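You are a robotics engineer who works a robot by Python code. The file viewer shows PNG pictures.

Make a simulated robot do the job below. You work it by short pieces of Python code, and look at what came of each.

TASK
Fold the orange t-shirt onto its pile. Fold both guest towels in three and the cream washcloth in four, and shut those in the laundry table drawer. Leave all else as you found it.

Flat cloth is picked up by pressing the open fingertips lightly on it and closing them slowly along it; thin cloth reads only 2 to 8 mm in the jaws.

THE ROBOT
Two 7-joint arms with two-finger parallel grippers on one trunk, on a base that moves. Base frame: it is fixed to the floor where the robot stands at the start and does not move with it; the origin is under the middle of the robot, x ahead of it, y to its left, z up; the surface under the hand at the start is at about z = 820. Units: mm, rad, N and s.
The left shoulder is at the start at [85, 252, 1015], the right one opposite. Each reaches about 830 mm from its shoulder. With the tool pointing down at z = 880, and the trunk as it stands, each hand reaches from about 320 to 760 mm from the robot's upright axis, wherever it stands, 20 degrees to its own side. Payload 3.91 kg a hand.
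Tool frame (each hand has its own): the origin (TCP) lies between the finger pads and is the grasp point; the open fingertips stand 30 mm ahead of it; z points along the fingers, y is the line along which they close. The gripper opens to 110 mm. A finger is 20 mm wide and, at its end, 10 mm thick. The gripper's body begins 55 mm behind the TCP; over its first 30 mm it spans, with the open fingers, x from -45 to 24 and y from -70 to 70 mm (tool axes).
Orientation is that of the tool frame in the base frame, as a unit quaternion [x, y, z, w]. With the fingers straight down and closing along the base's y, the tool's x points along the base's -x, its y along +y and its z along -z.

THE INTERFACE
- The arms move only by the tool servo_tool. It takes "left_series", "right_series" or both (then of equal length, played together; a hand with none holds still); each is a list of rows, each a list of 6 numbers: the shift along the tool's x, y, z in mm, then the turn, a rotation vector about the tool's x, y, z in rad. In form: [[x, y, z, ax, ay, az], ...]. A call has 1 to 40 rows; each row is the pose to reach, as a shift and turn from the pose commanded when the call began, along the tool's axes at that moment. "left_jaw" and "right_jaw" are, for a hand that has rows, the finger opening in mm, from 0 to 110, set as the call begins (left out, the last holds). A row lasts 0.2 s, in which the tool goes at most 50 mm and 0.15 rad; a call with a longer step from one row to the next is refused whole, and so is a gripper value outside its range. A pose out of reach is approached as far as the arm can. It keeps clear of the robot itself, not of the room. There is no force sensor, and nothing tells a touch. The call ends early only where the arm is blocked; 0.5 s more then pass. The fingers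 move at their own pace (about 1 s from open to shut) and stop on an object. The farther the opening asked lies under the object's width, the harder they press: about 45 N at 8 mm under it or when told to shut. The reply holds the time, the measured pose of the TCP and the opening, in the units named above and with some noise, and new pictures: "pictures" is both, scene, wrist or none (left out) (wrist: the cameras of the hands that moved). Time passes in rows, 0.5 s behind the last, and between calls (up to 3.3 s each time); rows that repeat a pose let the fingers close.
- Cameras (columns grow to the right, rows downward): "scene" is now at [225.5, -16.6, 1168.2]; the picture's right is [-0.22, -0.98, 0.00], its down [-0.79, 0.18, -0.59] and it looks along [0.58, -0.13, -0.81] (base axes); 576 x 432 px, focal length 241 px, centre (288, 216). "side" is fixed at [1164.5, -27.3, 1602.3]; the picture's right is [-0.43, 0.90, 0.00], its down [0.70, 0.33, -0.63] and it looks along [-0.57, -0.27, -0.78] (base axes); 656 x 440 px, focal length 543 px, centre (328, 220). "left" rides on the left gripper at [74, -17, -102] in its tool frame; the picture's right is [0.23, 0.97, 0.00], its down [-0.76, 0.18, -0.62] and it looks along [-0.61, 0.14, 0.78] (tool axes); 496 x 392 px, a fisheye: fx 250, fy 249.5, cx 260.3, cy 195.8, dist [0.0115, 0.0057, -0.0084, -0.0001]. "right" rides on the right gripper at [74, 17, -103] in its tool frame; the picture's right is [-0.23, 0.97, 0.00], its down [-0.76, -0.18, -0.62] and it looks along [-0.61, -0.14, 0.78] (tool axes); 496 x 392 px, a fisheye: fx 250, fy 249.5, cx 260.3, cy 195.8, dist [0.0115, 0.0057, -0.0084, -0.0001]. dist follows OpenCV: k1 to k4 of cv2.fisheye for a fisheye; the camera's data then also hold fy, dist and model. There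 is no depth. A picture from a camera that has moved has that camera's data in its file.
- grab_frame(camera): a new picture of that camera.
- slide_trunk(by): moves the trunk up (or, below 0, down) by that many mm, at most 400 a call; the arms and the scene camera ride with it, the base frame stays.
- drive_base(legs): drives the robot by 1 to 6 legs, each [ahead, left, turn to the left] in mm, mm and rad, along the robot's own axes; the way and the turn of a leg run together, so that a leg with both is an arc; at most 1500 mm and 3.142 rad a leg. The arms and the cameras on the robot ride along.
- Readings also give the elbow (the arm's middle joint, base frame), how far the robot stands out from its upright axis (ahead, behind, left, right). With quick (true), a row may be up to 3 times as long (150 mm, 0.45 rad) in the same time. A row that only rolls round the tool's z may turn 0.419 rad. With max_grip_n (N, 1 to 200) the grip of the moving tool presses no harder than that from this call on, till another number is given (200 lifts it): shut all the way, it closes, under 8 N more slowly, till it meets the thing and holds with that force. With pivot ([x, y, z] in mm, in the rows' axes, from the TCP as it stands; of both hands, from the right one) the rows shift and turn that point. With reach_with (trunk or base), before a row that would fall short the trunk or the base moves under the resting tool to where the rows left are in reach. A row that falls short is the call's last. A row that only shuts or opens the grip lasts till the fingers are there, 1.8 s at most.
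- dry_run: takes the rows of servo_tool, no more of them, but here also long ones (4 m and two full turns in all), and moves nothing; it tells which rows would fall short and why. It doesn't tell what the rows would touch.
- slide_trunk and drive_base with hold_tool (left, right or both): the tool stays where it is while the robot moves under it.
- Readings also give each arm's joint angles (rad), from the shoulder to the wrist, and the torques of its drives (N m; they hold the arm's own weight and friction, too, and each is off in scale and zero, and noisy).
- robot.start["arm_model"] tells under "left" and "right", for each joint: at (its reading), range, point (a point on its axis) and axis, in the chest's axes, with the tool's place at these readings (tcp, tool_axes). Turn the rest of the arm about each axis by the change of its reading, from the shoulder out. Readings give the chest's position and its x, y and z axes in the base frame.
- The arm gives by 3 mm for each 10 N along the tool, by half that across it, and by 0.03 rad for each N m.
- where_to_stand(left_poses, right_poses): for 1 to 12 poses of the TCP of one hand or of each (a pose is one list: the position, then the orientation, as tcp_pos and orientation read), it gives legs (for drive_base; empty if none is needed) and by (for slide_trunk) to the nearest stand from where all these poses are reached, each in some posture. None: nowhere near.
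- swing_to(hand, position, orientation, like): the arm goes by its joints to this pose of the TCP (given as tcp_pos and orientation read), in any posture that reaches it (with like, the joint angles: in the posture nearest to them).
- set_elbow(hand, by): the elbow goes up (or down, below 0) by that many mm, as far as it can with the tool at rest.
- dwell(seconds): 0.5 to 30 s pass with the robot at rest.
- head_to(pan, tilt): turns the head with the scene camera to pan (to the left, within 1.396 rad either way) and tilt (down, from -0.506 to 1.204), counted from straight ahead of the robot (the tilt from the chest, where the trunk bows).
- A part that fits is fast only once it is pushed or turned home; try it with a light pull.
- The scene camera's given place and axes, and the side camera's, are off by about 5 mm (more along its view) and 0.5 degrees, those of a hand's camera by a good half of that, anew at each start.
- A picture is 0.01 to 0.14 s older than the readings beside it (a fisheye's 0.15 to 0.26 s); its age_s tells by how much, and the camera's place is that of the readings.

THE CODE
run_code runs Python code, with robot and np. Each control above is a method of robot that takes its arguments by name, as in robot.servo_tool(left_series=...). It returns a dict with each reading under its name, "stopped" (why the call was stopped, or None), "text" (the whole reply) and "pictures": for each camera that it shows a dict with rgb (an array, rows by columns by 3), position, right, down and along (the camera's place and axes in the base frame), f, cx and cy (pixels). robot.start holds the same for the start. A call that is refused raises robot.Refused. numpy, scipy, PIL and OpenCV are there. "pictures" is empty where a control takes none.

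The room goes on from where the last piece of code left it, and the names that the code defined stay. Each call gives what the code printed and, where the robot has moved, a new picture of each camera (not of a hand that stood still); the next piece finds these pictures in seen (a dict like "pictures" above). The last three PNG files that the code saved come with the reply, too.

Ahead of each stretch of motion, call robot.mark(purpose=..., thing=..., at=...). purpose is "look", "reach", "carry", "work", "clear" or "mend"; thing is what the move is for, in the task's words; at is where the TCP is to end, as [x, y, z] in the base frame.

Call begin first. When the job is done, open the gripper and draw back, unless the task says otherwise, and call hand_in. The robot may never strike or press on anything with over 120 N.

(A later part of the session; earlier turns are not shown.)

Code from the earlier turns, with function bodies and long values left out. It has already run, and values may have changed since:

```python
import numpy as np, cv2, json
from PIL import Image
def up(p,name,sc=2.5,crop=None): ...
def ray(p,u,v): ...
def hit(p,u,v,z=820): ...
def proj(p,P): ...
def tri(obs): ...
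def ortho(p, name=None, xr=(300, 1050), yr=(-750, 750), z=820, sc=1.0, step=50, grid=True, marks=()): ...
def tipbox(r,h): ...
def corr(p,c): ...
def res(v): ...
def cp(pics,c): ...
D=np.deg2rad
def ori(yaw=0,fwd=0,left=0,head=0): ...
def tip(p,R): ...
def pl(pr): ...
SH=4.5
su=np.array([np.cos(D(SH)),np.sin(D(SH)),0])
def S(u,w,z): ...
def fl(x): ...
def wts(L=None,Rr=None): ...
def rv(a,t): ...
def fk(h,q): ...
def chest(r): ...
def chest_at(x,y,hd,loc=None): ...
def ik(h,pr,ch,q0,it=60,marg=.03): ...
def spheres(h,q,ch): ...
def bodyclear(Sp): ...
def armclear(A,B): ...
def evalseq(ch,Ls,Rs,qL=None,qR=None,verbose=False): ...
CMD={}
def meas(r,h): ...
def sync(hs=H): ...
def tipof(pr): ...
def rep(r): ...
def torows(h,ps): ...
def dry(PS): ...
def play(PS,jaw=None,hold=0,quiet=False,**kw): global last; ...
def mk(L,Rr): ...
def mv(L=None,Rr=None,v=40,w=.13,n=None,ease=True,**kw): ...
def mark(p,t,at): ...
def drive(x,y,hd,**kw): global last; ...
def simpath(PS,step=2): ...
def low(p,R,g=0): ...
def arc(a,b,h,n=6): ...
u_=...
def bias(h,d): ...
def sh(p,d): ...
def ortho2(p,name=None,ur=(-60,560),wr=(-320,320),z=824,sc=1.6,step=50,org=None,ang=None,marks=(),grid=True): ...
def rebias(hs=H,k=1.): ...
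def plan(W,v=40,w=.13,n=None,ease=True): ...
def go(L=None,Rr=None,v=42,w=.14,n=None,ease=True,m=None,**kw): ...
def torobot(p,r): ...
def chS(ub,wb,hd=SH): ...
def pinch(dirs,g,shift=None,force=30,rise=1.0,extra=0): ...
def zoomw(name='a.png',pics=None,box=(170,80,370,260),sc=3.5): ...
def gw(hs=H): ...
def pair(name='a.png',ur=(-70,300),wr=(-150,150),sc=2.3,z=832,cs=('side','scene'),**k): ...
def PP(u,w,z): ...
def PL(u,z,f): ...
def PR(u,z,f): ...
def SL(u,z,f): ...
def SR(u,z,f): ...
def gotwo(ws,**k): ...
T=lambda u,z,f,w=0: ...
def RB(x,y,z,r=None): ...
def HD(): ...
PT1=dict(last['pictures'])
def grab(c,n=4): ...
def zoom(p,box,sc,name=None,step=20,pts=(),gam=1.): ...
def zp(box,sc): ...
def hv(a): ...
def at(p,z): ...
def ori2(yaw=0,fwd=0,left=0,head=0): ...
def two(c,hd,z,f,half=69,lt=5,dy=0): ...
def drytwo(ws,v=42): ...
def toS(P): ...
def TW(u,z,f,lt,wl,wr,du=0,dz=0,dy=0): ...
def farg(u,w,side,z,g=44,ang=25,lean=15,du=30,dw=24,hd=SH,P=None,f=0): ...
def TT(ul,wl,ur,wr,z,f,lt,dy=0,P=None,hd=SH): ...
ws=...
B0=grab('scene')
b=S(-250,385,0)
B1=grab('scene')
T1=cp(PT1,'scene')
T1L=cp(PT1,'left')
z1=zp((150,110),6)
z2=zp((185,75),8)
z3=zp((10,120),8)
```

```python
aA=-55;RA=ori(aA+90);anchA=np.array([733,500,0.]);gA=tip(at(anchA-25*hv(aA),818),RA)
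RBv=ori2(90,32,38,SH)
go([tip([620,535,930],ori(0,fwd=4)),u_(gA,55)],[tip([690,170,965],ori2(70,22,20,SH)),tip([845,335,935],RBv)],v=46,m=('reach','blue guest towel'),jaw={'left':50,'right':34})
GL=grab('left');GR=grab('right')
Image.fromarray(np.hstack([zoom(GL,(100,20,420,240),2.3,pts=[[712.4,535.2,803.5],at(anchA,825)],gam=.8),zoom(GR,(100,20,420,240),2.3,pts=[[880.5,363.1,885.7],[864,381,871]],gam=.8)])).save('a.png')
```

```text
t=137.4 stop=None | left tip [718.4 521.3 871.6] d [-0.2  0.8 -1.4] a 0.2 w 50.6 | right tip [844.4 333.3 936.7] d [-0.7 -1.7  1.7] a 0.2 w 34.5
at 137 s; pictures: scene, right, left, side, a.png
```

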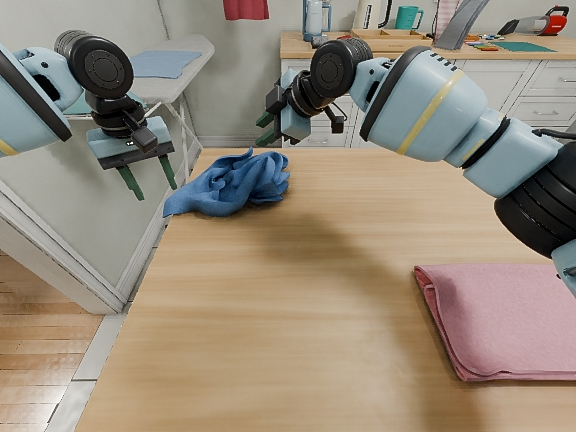

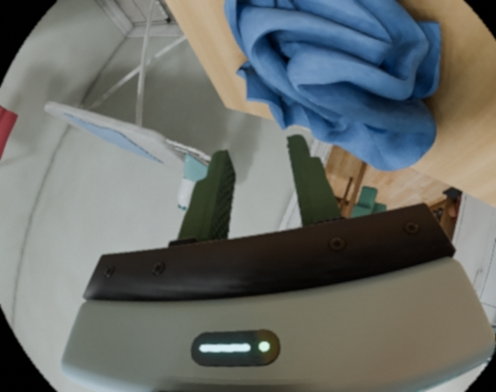

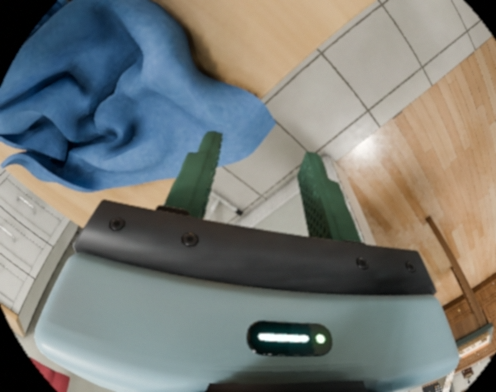

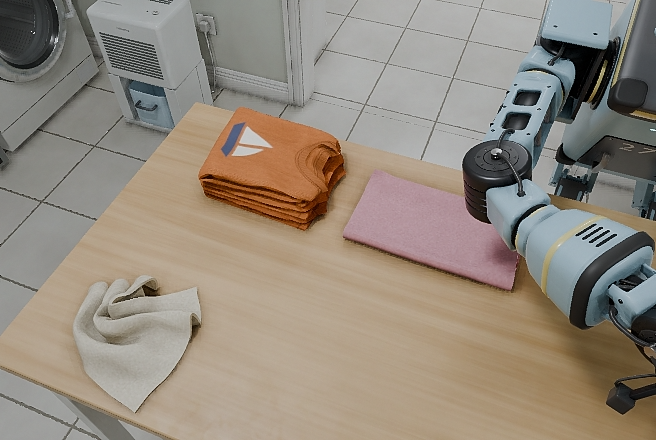

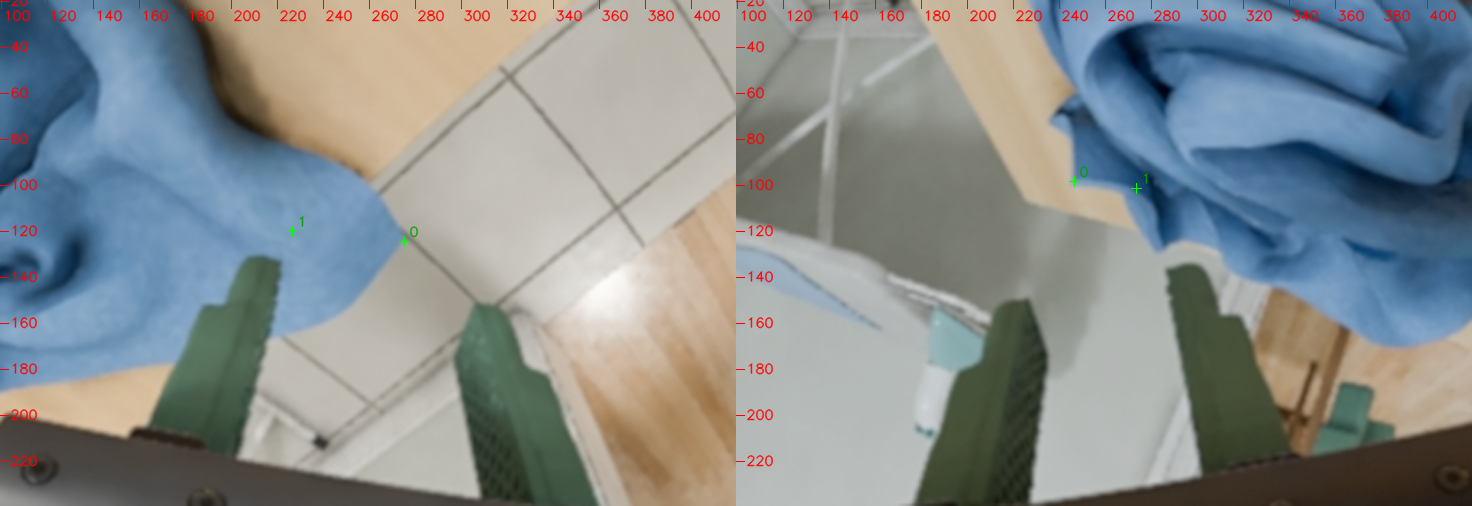

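```python
zoom(GR,(215,10,335,150),7.5,'a.png',gam=.7,step=10);zoom(GL,(0,60,140,210),7,'b.png',gam=.7,step=10)
B2=grab('scene');zoom(B2,(200,130,300,210),10,'c.png',gam=.7,step=10)
```

```text
at 137 s; pictures: a.png, b.png, c.png
```

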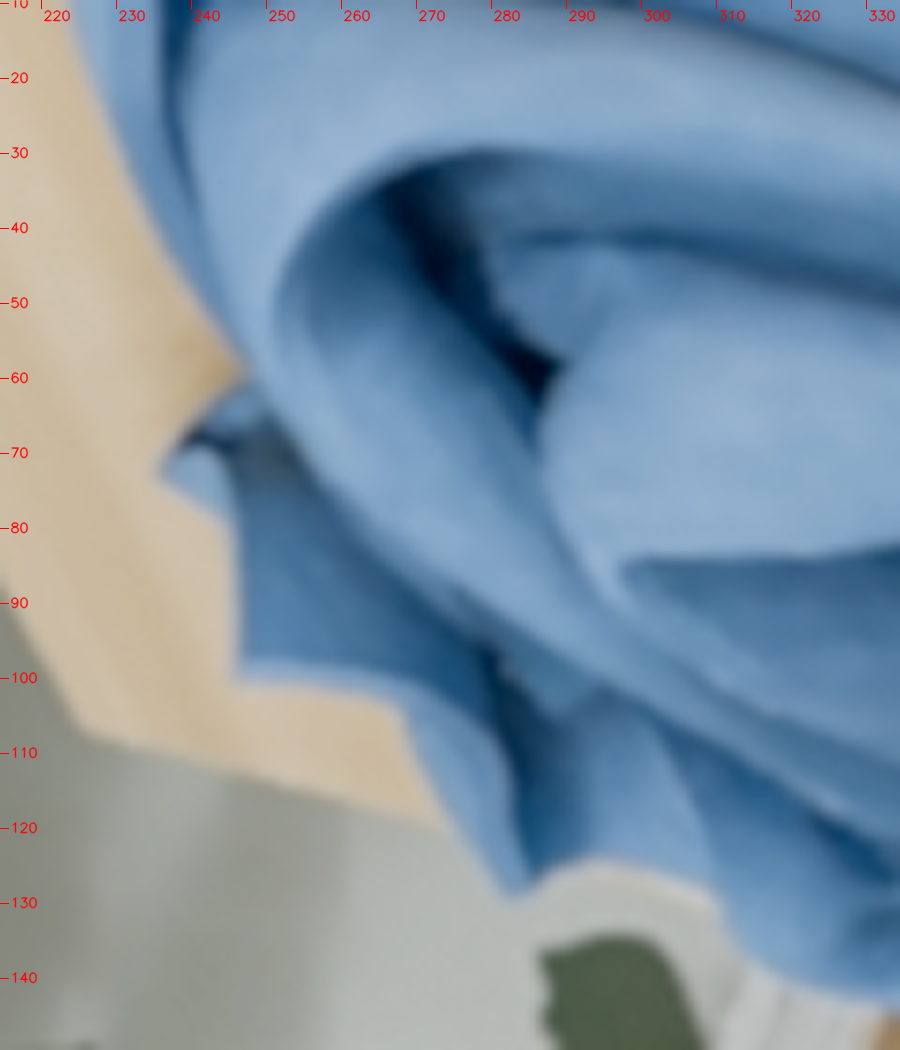

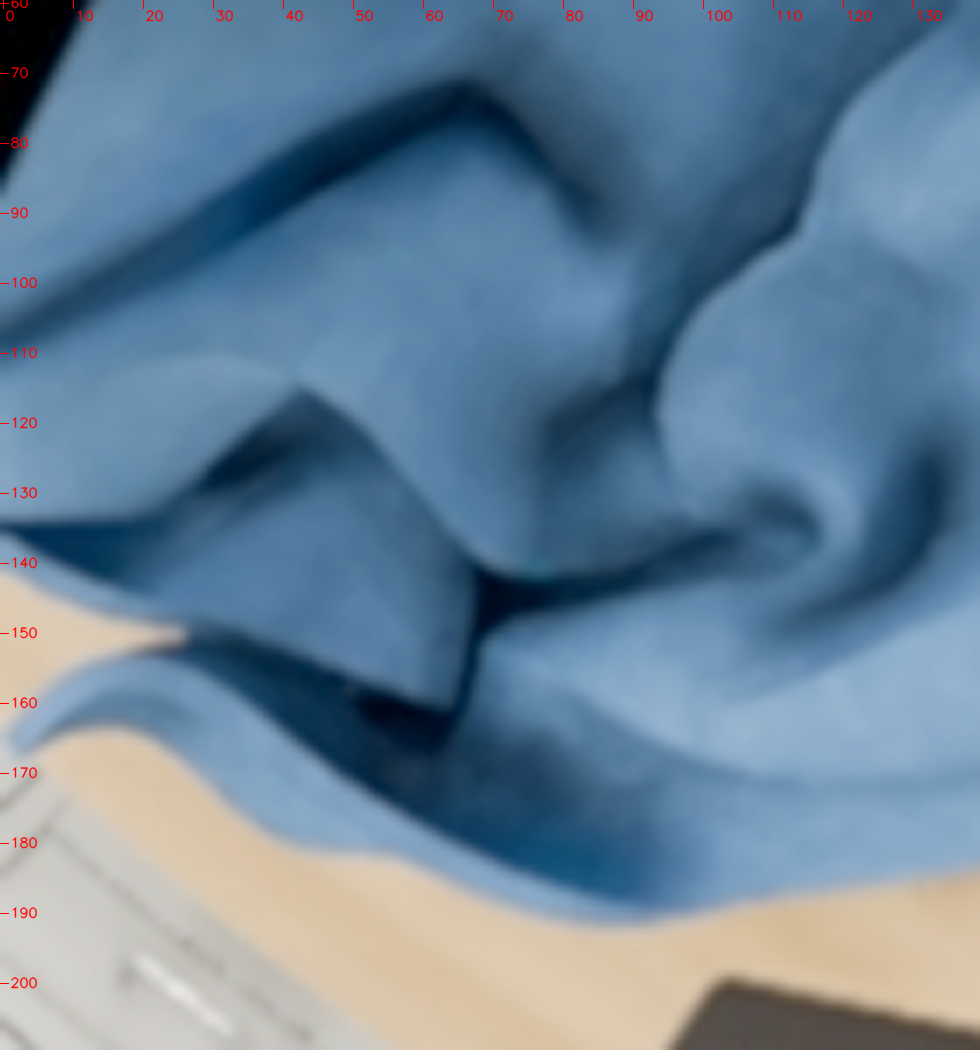

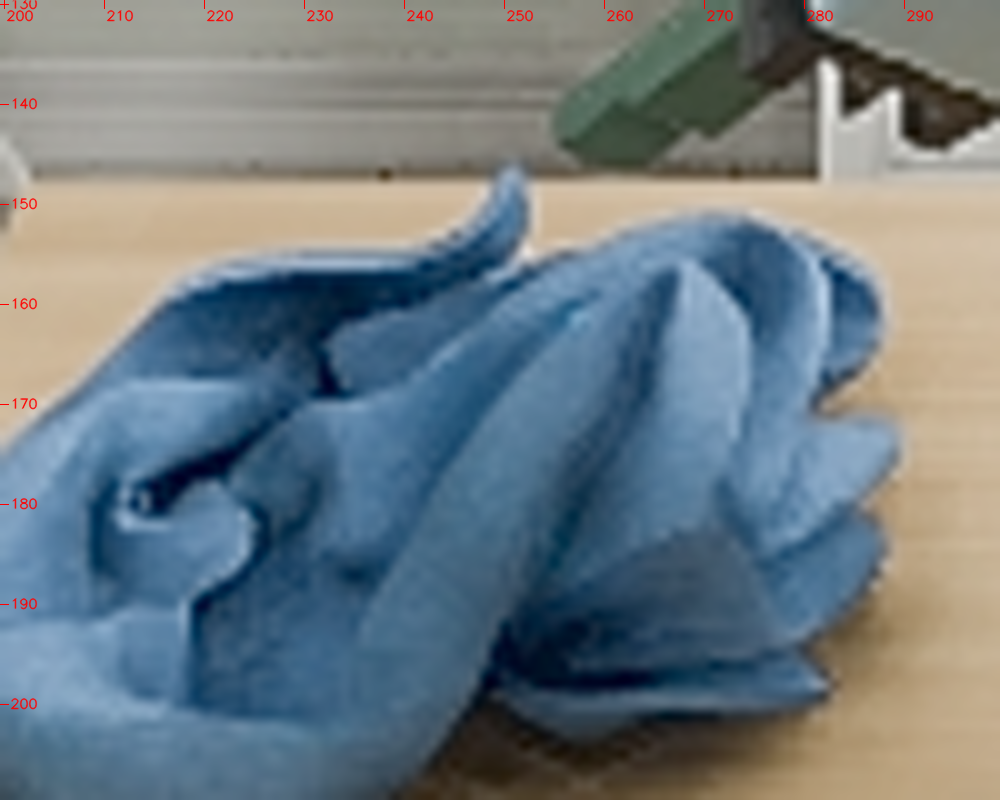

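```python
print(tri([(GR,246,100),(B2,251,146.5),(GL,2,166)]),tri([(GR,246,82),(B2,252.5,152)]))
rebias(k=.8)
for f,l in((22,45),(25,45),(28,45),(30,42),(34,40)):
    RBg=ori2(90,f,l,SH);gB=tip([878,373,870],RBg);pre=sh(gB,-RBg.apply([0,0,35]))
    r=drytwo([(u_(gA,20),pre),(gA,gB)],v=20)
    if 'every' in r['text']:break
print(f,l)
gotwo([(u_(gA,20),pre),(sh(gA,[0,0,.5]),gB)],v=[22,12],jaw={'right':30},hold=1)
GL=grab('left');GR=grab('right')
Image.fromarray(np.hstack([zoom(GL,(160,70,360,230),3.6,gam=.8),zoom(GR,(160,70,360,230),3.6,gam=.8)])).save('a.png')
B2=grab('scene');zoom(B2,(200,110,300,190),10,'c.png',gam=.7,step=10)
```

```text
(array([880.2, 363.8, 884.6]), [2.2, 1.0, 2.5]) (array([887.4, 362.8, 868.4]), [2.2, 2.2])
6 dry: every row is in reach
22 45
t=140.0 stop=None | left tip [719.9 520.9 822.9] d [1.  0.6 4.4] a 0.5 w 50.2 | right tip [879.7 373.1 867.2] d [ 1.7  0.1 -2.8] a 0.0 w 30.3
at 140 s; pictures: scene, right, left, side, a.png, c.png
```

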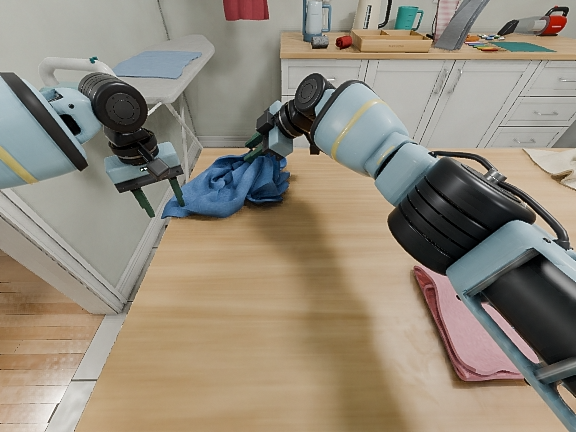

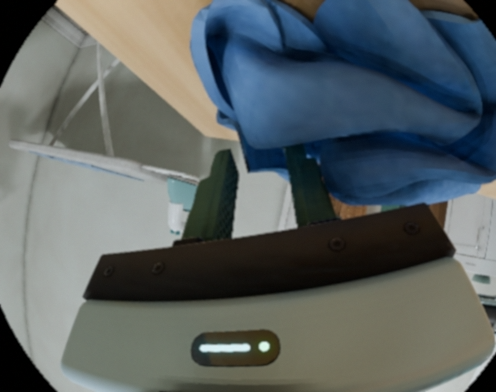

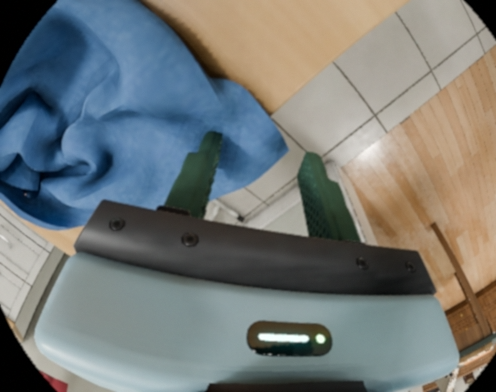

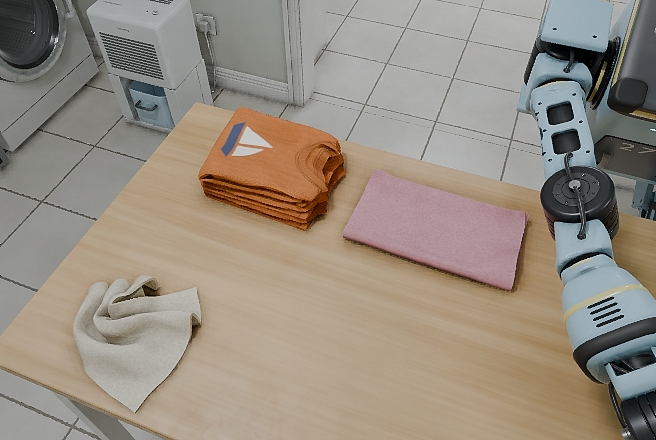

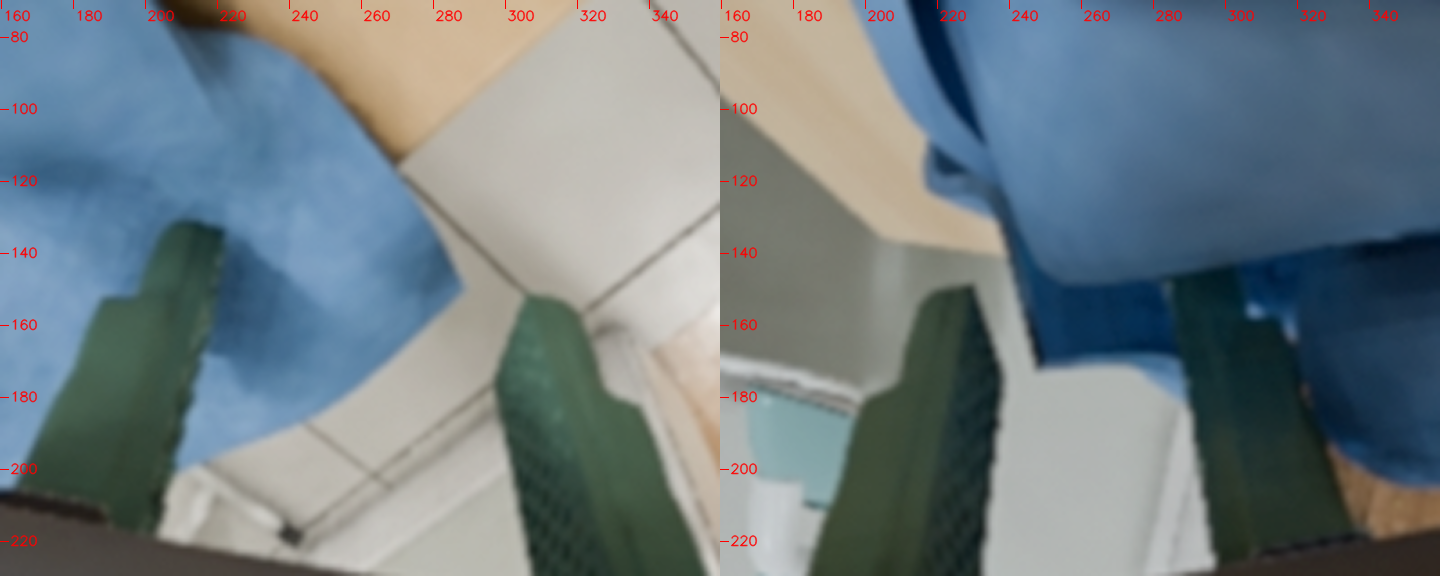

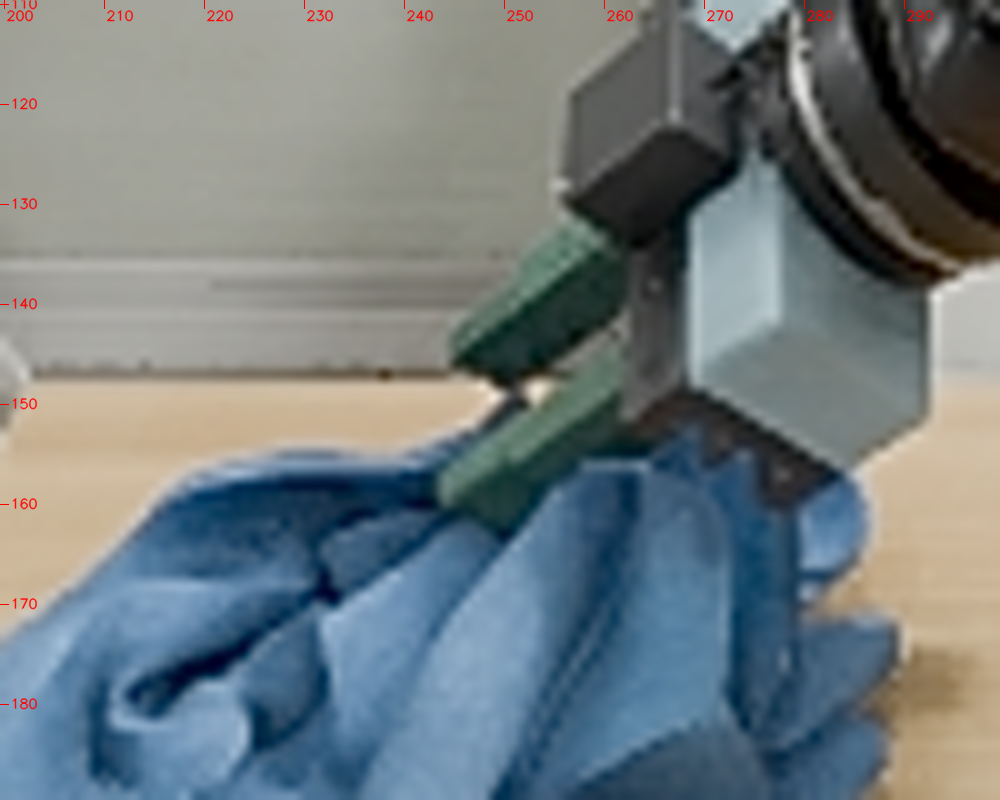

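```python
cax=np.array([np.cos(D(22))*su[0],np.cos(D(22))*su[1],np.sin(D(22))])
mark('reach','blue guest towel',CMD['left'][0]+44*hv(-72))
mv([sh(CMD['left'],44*hv(-72)+[0,0,.5])],[sh(CMD['right'],-5*cax+RBg.apply([0,0,3]))],n=8,ease=False,jaw={'right':0},max_grip_n=7.5)
GL=grab('left',1);GR=grab('right',1)
Image.fromarray(np.hstack([zoom(GL,(160,70,360,230),3.6,gam=.8),zoom(GR,(160,70,360,230),3.6,gam=.7)])).save('a.png')
```

```text
t=142.1 stop=None | left tip [731.9 479.8 822.4] d [-0.6  1.3  3.4] a 0.4 w 50.4 | right tip [874.4 376.  866.3] d [0.4 1.2 0.2] a 0.2 w 5.4
at 142 s; pictures: scene, right, left, side, a.png
```

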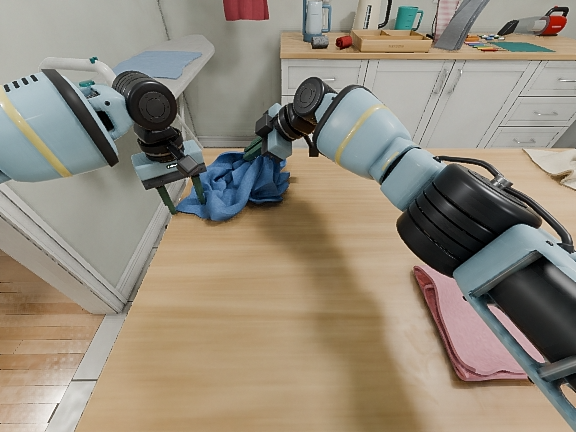

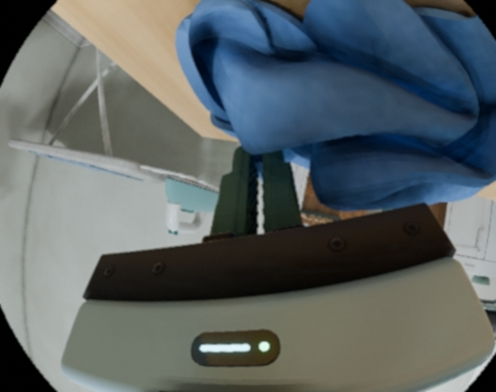

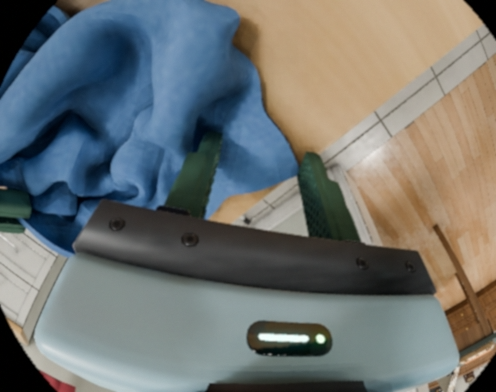

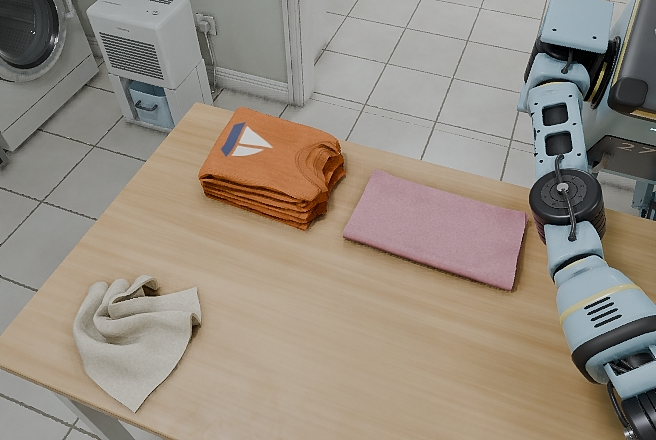

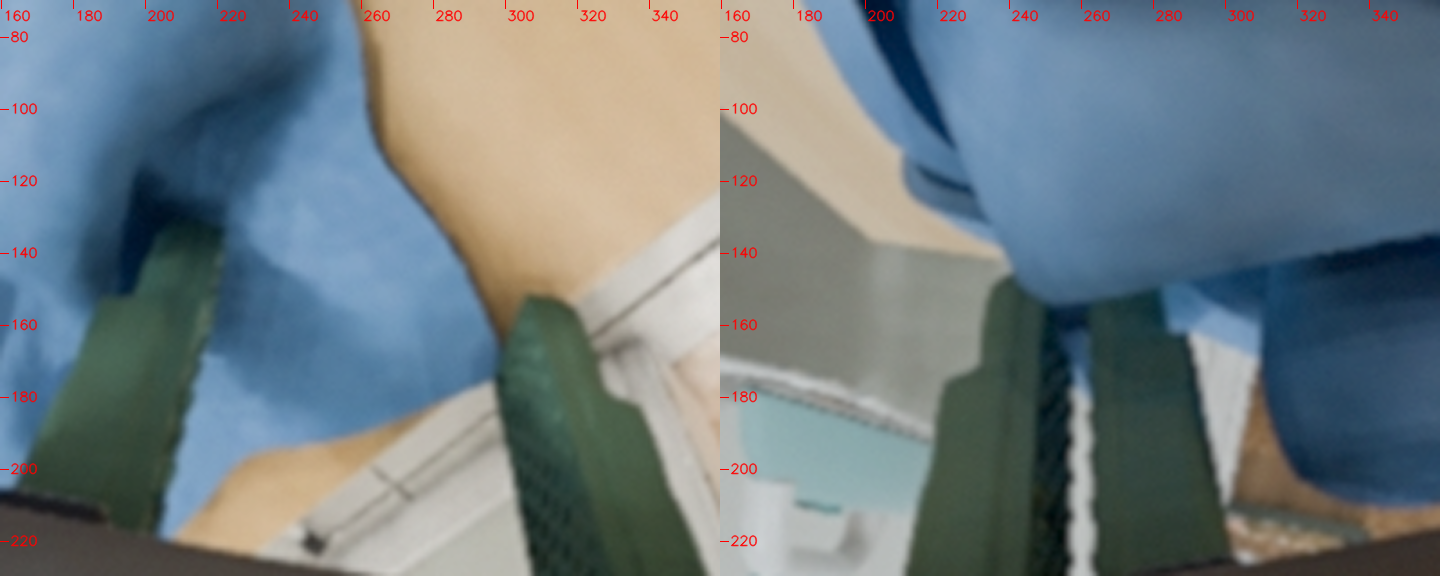

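```python
mv([sh(CMD['left'],17*hv(aA)+[0,0,-1])],n=14,ease=False,jaw=0,max_grip_n=7.5)
mv([sh(CMD['left'],[0,0,1])],[CMD['right']],n=2,ease=False,jaw=0,max_grip_n=40)
zoomw('a.png',gw())
```

```text
t=145.1 stop=None | left tip [743.  466.4 823.2] d [0.8 1.6 5.2] a 0.4 w 15.5 | right tip [874.3 375.9 866.5] d [0.3 1.1 0.4] a 0.2 w 5.4 
t=146.1 stop=None | left tip [743.1 465.  824.7] d [0.9 0.4 5.7] a 0.4 w 4.5 | right tip [875.4 374.7 866.2] d [ 1.4 -0.1  0.1] a 0.2 w 3.8
at 146 s; pictures: scene, left, side, a.png
```

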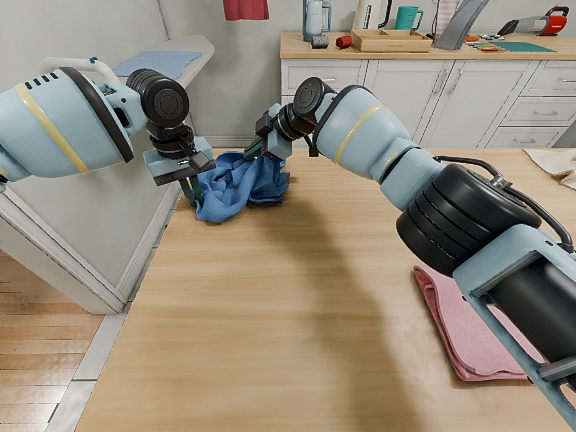

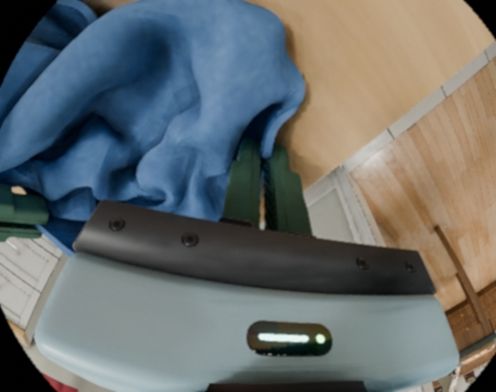

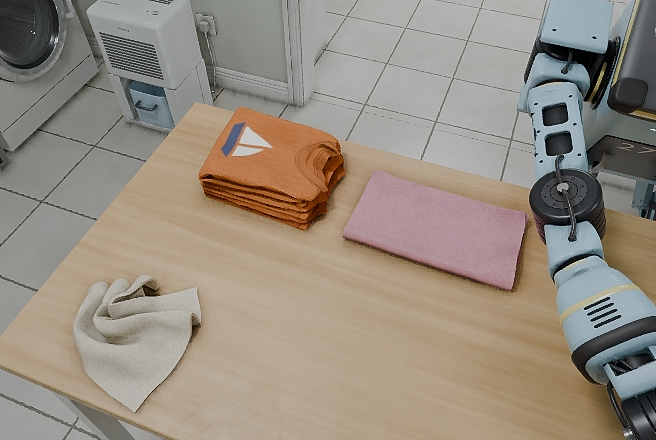

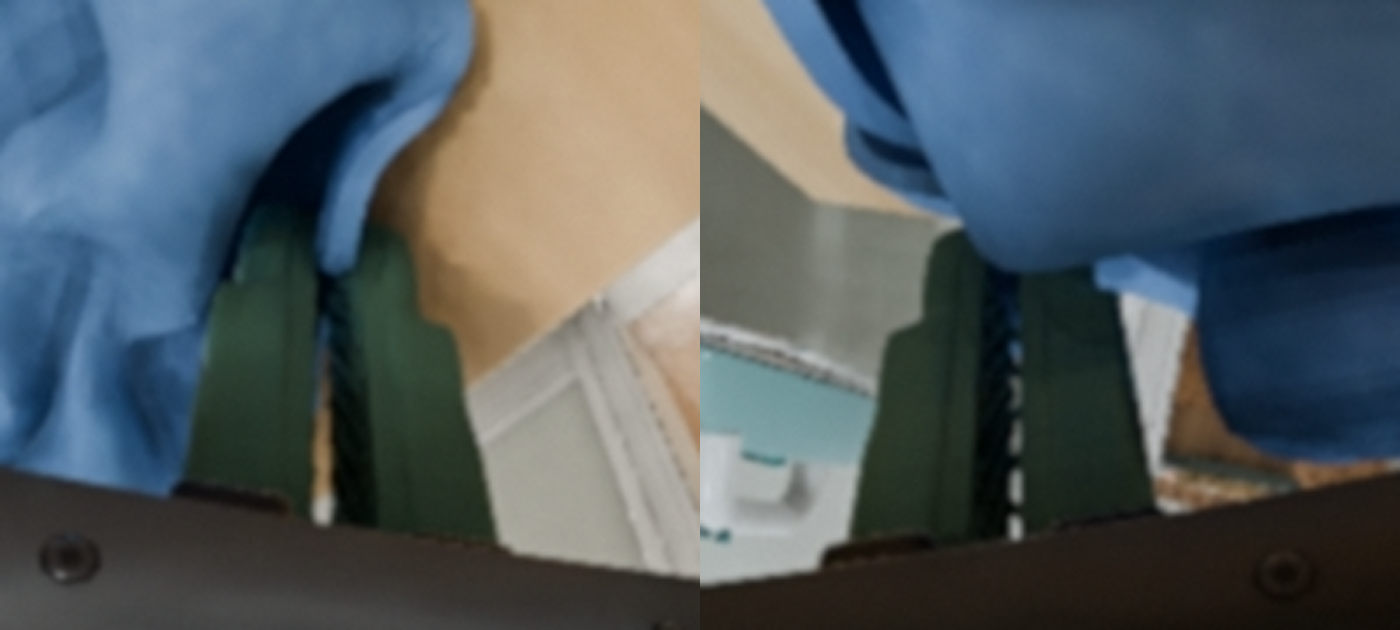

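```python
c=RB(575,0,0)
ws=[(tip([735,462,885],ori2(12,3,-3,SH)),tip([850,345,935],ori2(90,24,40,SH))),
    (tip([705,435,960],ori2(-40,20,-10,SH)),tip([785,235,985],ori2(90,32,30,SH))),
    two(c+[10,10,0],SH,1050,46,118,22)]
gotwo(ws,v=36,m=('carry','blue guest towel'))
zoomw('a.png',gw(),box=(100,20,420,260),sc=2.2)
```

```text
t=151.1 stop=None | left tip [ 703.5  405.9 1049.2] d [-0.6  0.9 -0.7] a 0.3 w 4.1 | right tip [ 723.9  171.5 1048.7] d [ 1.2  1.9 -1.3] a 0.3 w 3.7
at 151 s; pictures: scene, right, left, side, a.png
```

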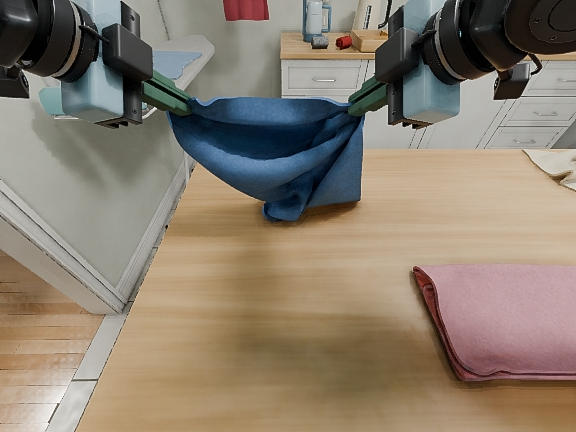

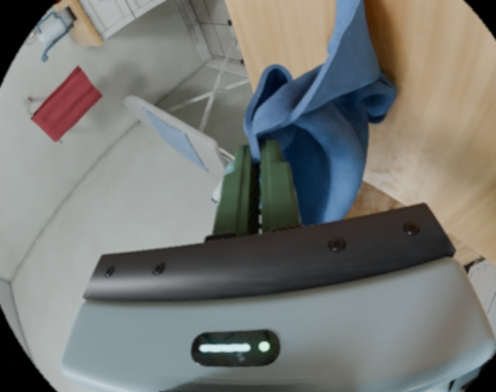

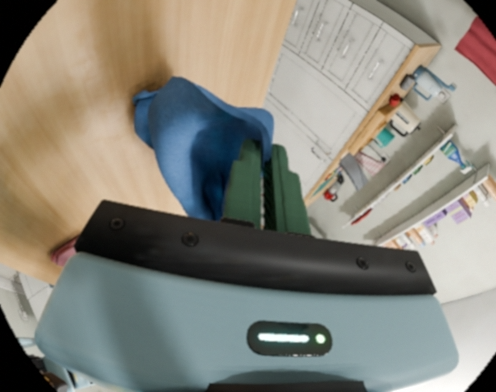

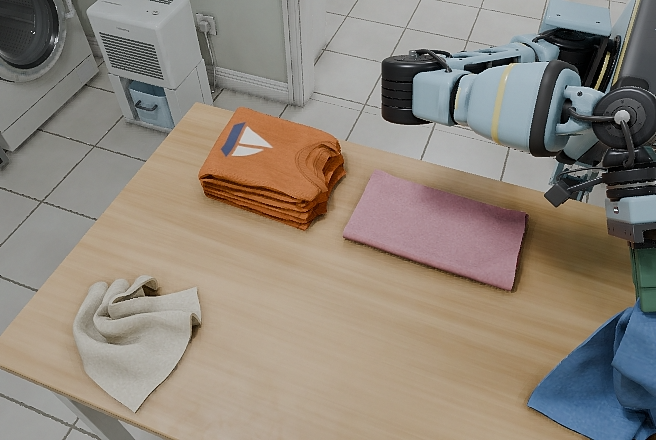

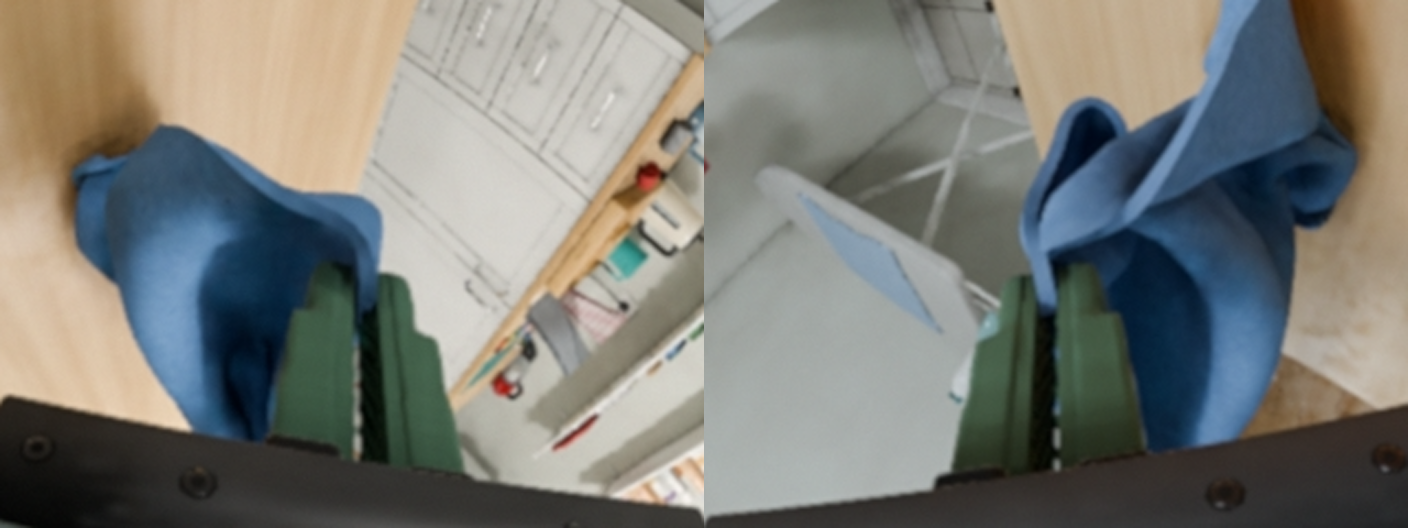

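```python
ws=[two(c+[10,5,0],SH,1160,66,121,24),two(c+[10,5,0],SH,1270,80,123,24),two(c+[10,5,0],SH,1345,88,123,24)]
gotwo(ws,v=44,m=('carry','blue guest towel'))
zoomw('a.png',gw(),box=(100,20,496,260),sc=1.9)
```

```text
t=153.4 stop=None | left tip [ 703.   403.7 1344.7] d [-0.7 -1.  -0.3] a 0.4 w 4.4 | right tip [ 723.9  158.6 1345.8] d [ 0.8 -1.   0.7] a 0.2 w 2.5
at 154 s; pictures: scene, right, left, side, a.png
```

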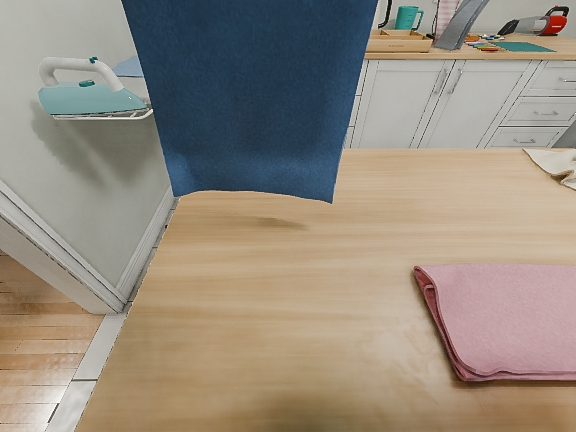

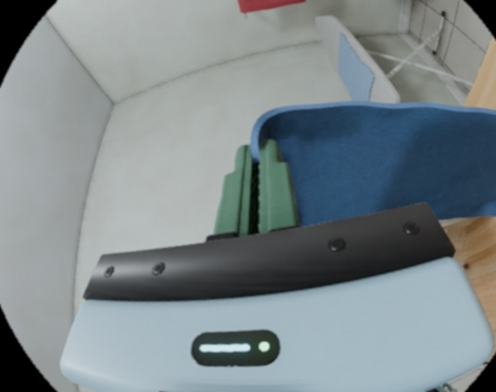

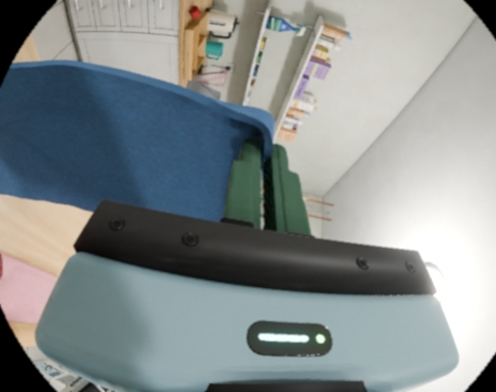

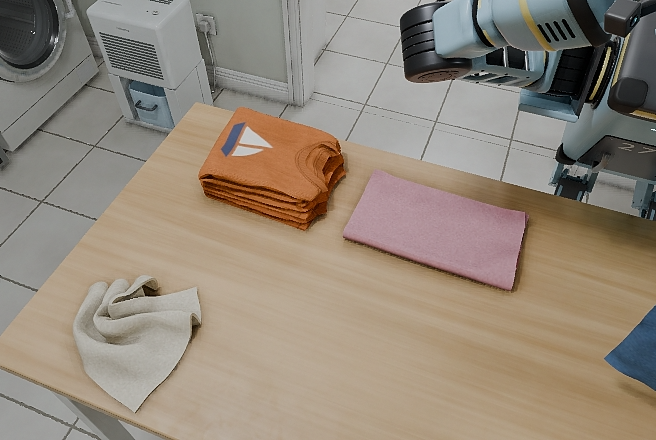

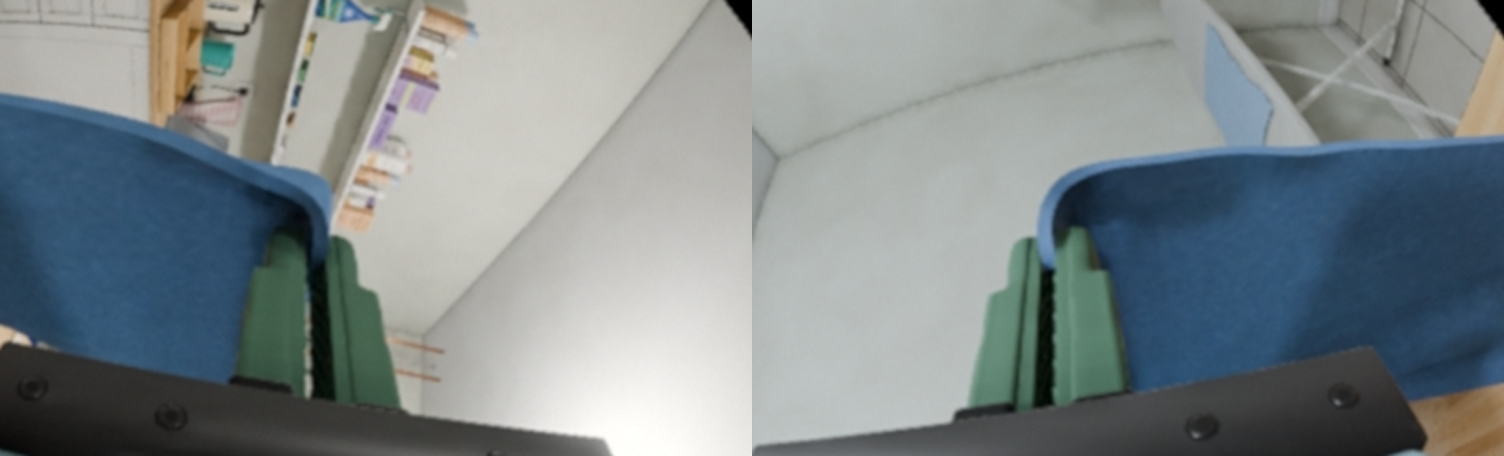

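```python
mark('carry','blue guest towel',S(250,315,1345))
b=S(-335,310,0);drive(b[0],b[1],SH)
G1=grab('scene',1);GS=grab('side',1);GL=grab('left',2);GR=grab('right',2)
zoom(G1,(100,0,420,260),3.5,'a.png');zoom(GS,(500,150,656,420),3.5,'b.png')
Image.fromarray(np.hstack([zoom(GL,(0,30,300,260),2.4),zoom(GR,(196,30,496,260),2.4)])).save('c.png')
```

```text
None [58.1, 182.0, 0.081] [124.9, 188.8, 1027.0]
t=155.4 stop=None | left tip [ 628.   358.2 1344.6] d [0. 0. 0.] a 0.0 w 4.4 | right tip [ 650.1  113.8 1344.7] d [0. 0. 0.] a 0.0 w 2.6
at 156 s; pictures: scene, right, left, side, a.png, b.png, c.png
```

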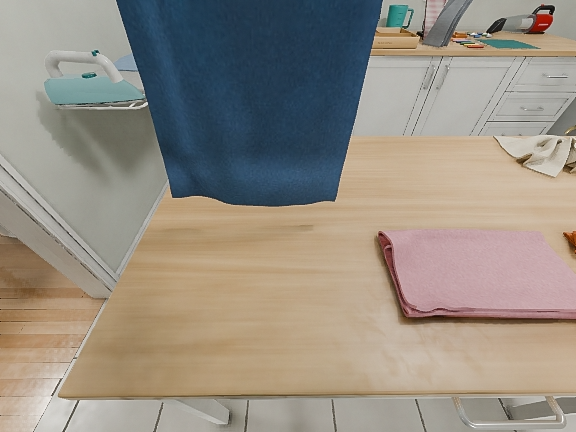

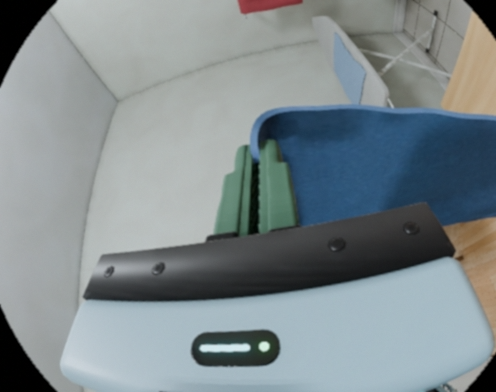

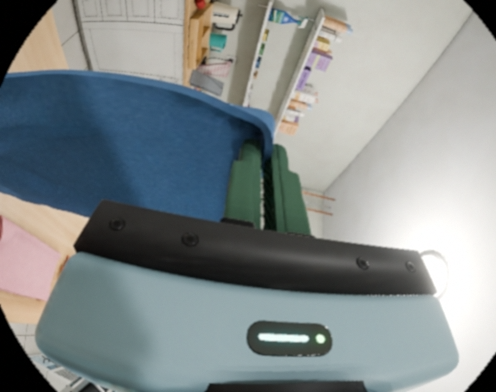

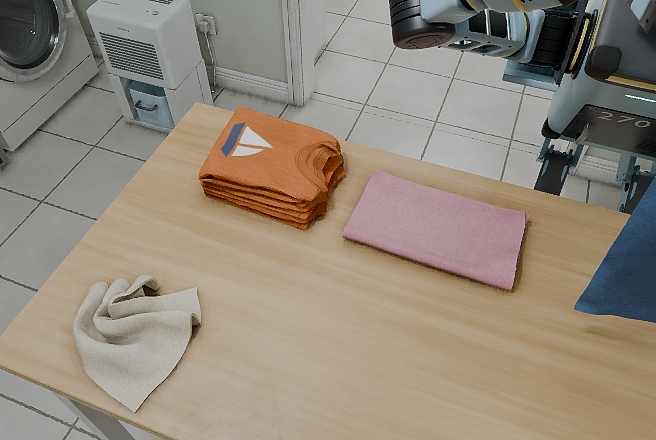

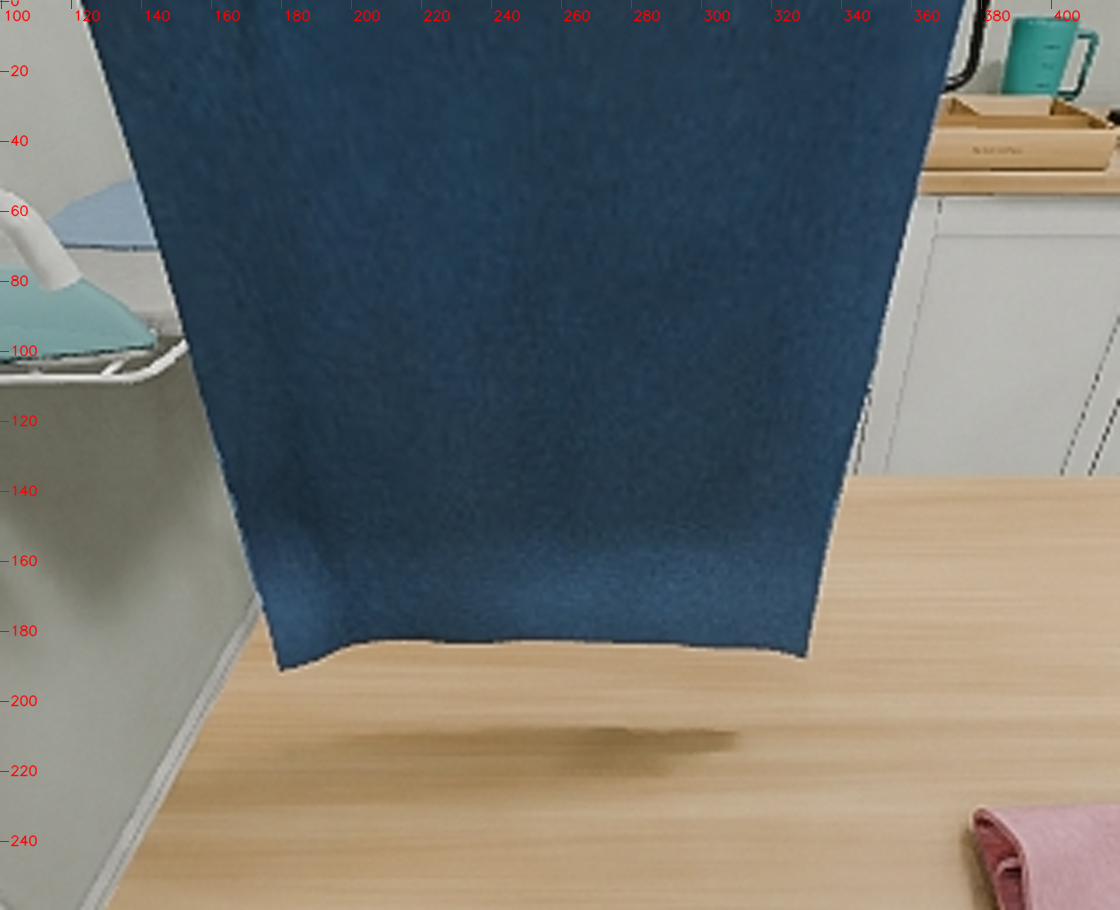

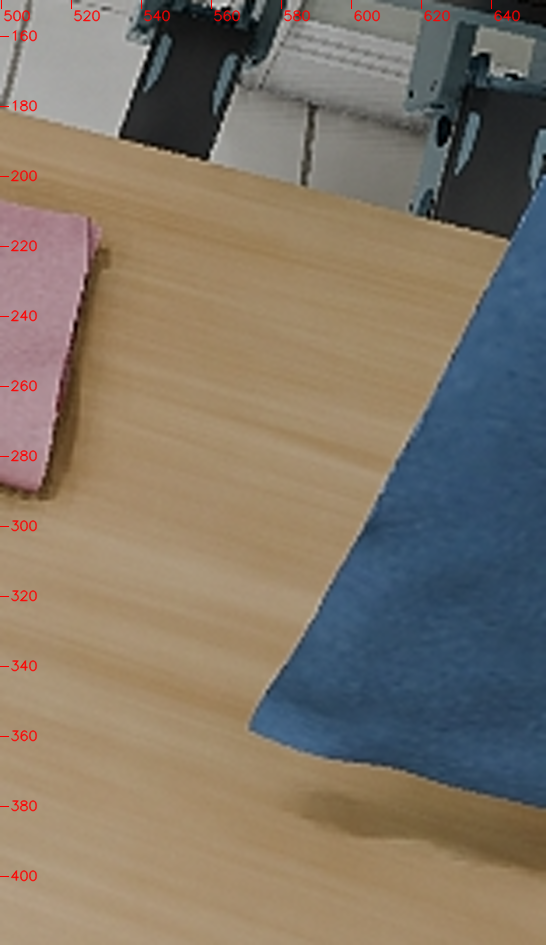

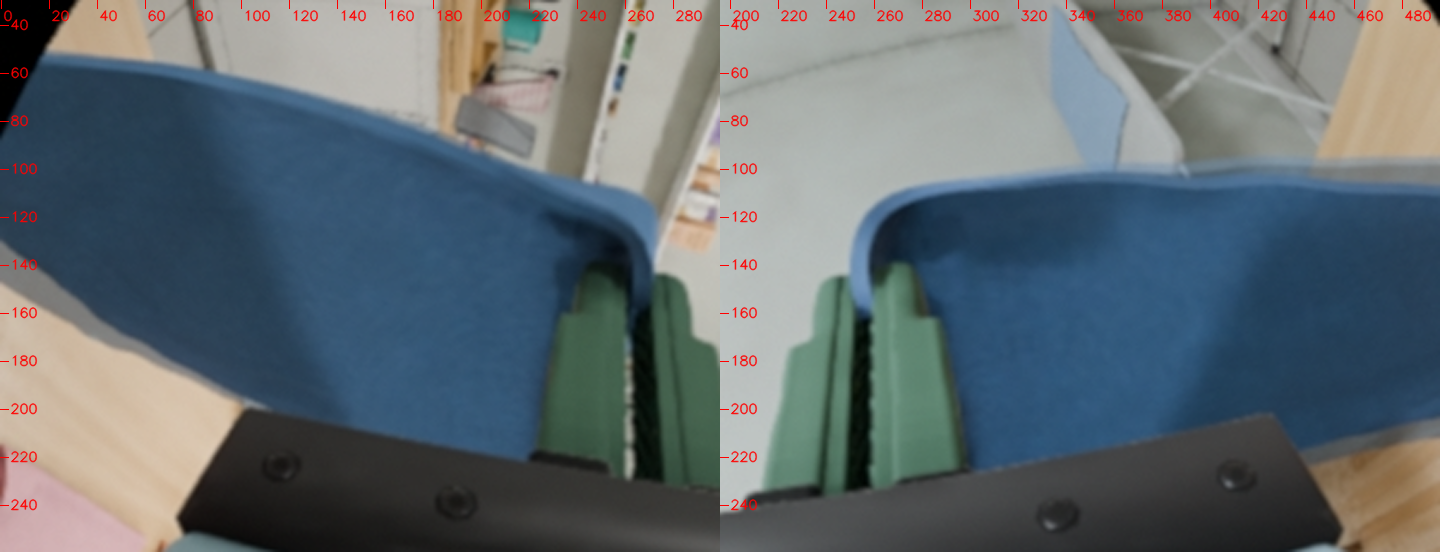

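```python
G1=grab('scene',1);GS=grab('side',1)
Image.fromarray(np.hstack([zoom(G1,(150,160,360,230),4)[:280],zoom(GS,(540,280,656,350),4)[:280]])).save('a.png')
b=tri([(cp(seen,'scene'),335,201),(cp(seen,'side'),574,309)]);print(b,toS(b[0]))
for z in(870,880,890,900):
    X=hit(cp(seen,'scene'),172,198,z);print(toS(X),np.linalg.norm(X-b[0]).round())
print(toS(tipof(CMD['left'])),toS(tipof(CMD['right'])))
```

```text
(array([635.5, 129.1, 876.8]), [0.4, 0.4]) [239.3 207.2 876.8]
[256.  519.8 870. ] 313.0
[244.7 512.7 880. ] 306.0
[233.3 505.7 890. ] 299.0
[221.9 498.6 900. ] 293.0
[ 249.8  436.2 1344.6] [ 252.6  190.8 1344.7]
at 160 s; pictures: a.png
```

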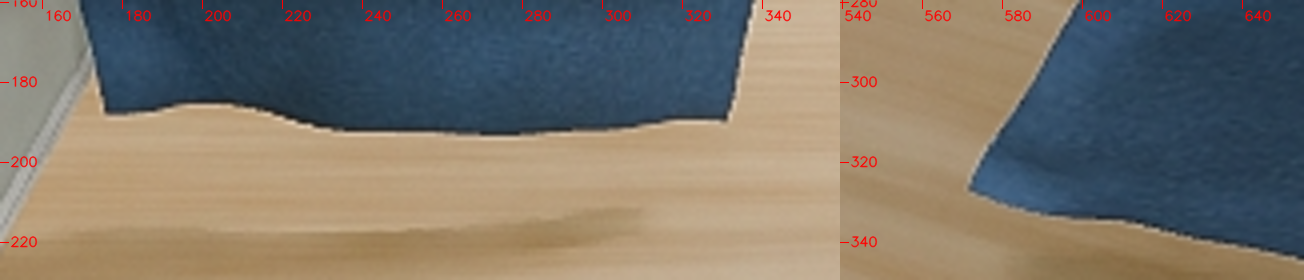

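```python
b=tri([(G1,331,189.5),(GS,572,327)]);print(b,toS(b[0]))
for z in(880,890,900):
    X=hit(G1,176,188,z);print(toS(X),np.linalg.norm(X-b[0]).round())
```

```text
(array([668.1, 133.2, 877.2]), [1.3, 1.3]) [272.1 208.7 877.2]
[274.2 514.7 880. ] 306.0
[261.9 507.5 890. ] 299.0
[249.6 500.4 900. ] 293.0
at 160 s; pictures: none, as the robot has not moved
```

```python
wl,wr=440,194
gotwo([TW(330,1336,88,24,wl,wr,0,-19),TW(376,1316,84,24,wl,wr,0,-19)],v=18,m=('work','blue guest towel'),hold=3)
ws=[TW(364,1297,81,24,wl,wr,0,-19),TW(330,1277,77,24,wl,wr,0,-19),TW(278,1232,70,24,wl,wr,0,-19),TW(203,1154,56,24,wl+2,wr,2,-17),TW(123,1069,38,23,wl+4,wr,4,-15),TW(55,994,20,20,wl+6,wr,6,-14)]
gotwo(ws,v=[16,20,28,36,36,32])
pair(ur=(-50,450),wr=(120,540),sc=1.7,z=823)
```

```text
t=164.6 stop=None | left tip [ 752.1  372.  1293. ] d [-1.4  0.1 -4. ] a 0.3 w 4.4 | right tip [ 772.1  128.1 1316.7] d [-0.7  1.3  0.5] a 0.3 w 2.6 
t=168.5 stop=None | left tip [437.5 352.7 979.2] d [-1.6 -0.6 -0.8] a 0.2 w 4.3 | right tip [453.  101.6 993.9] d [-0.   0.1 -0.2] a 0.3 w 2.5
at 169 s; pictures: scene, right, left, side, a.png
```

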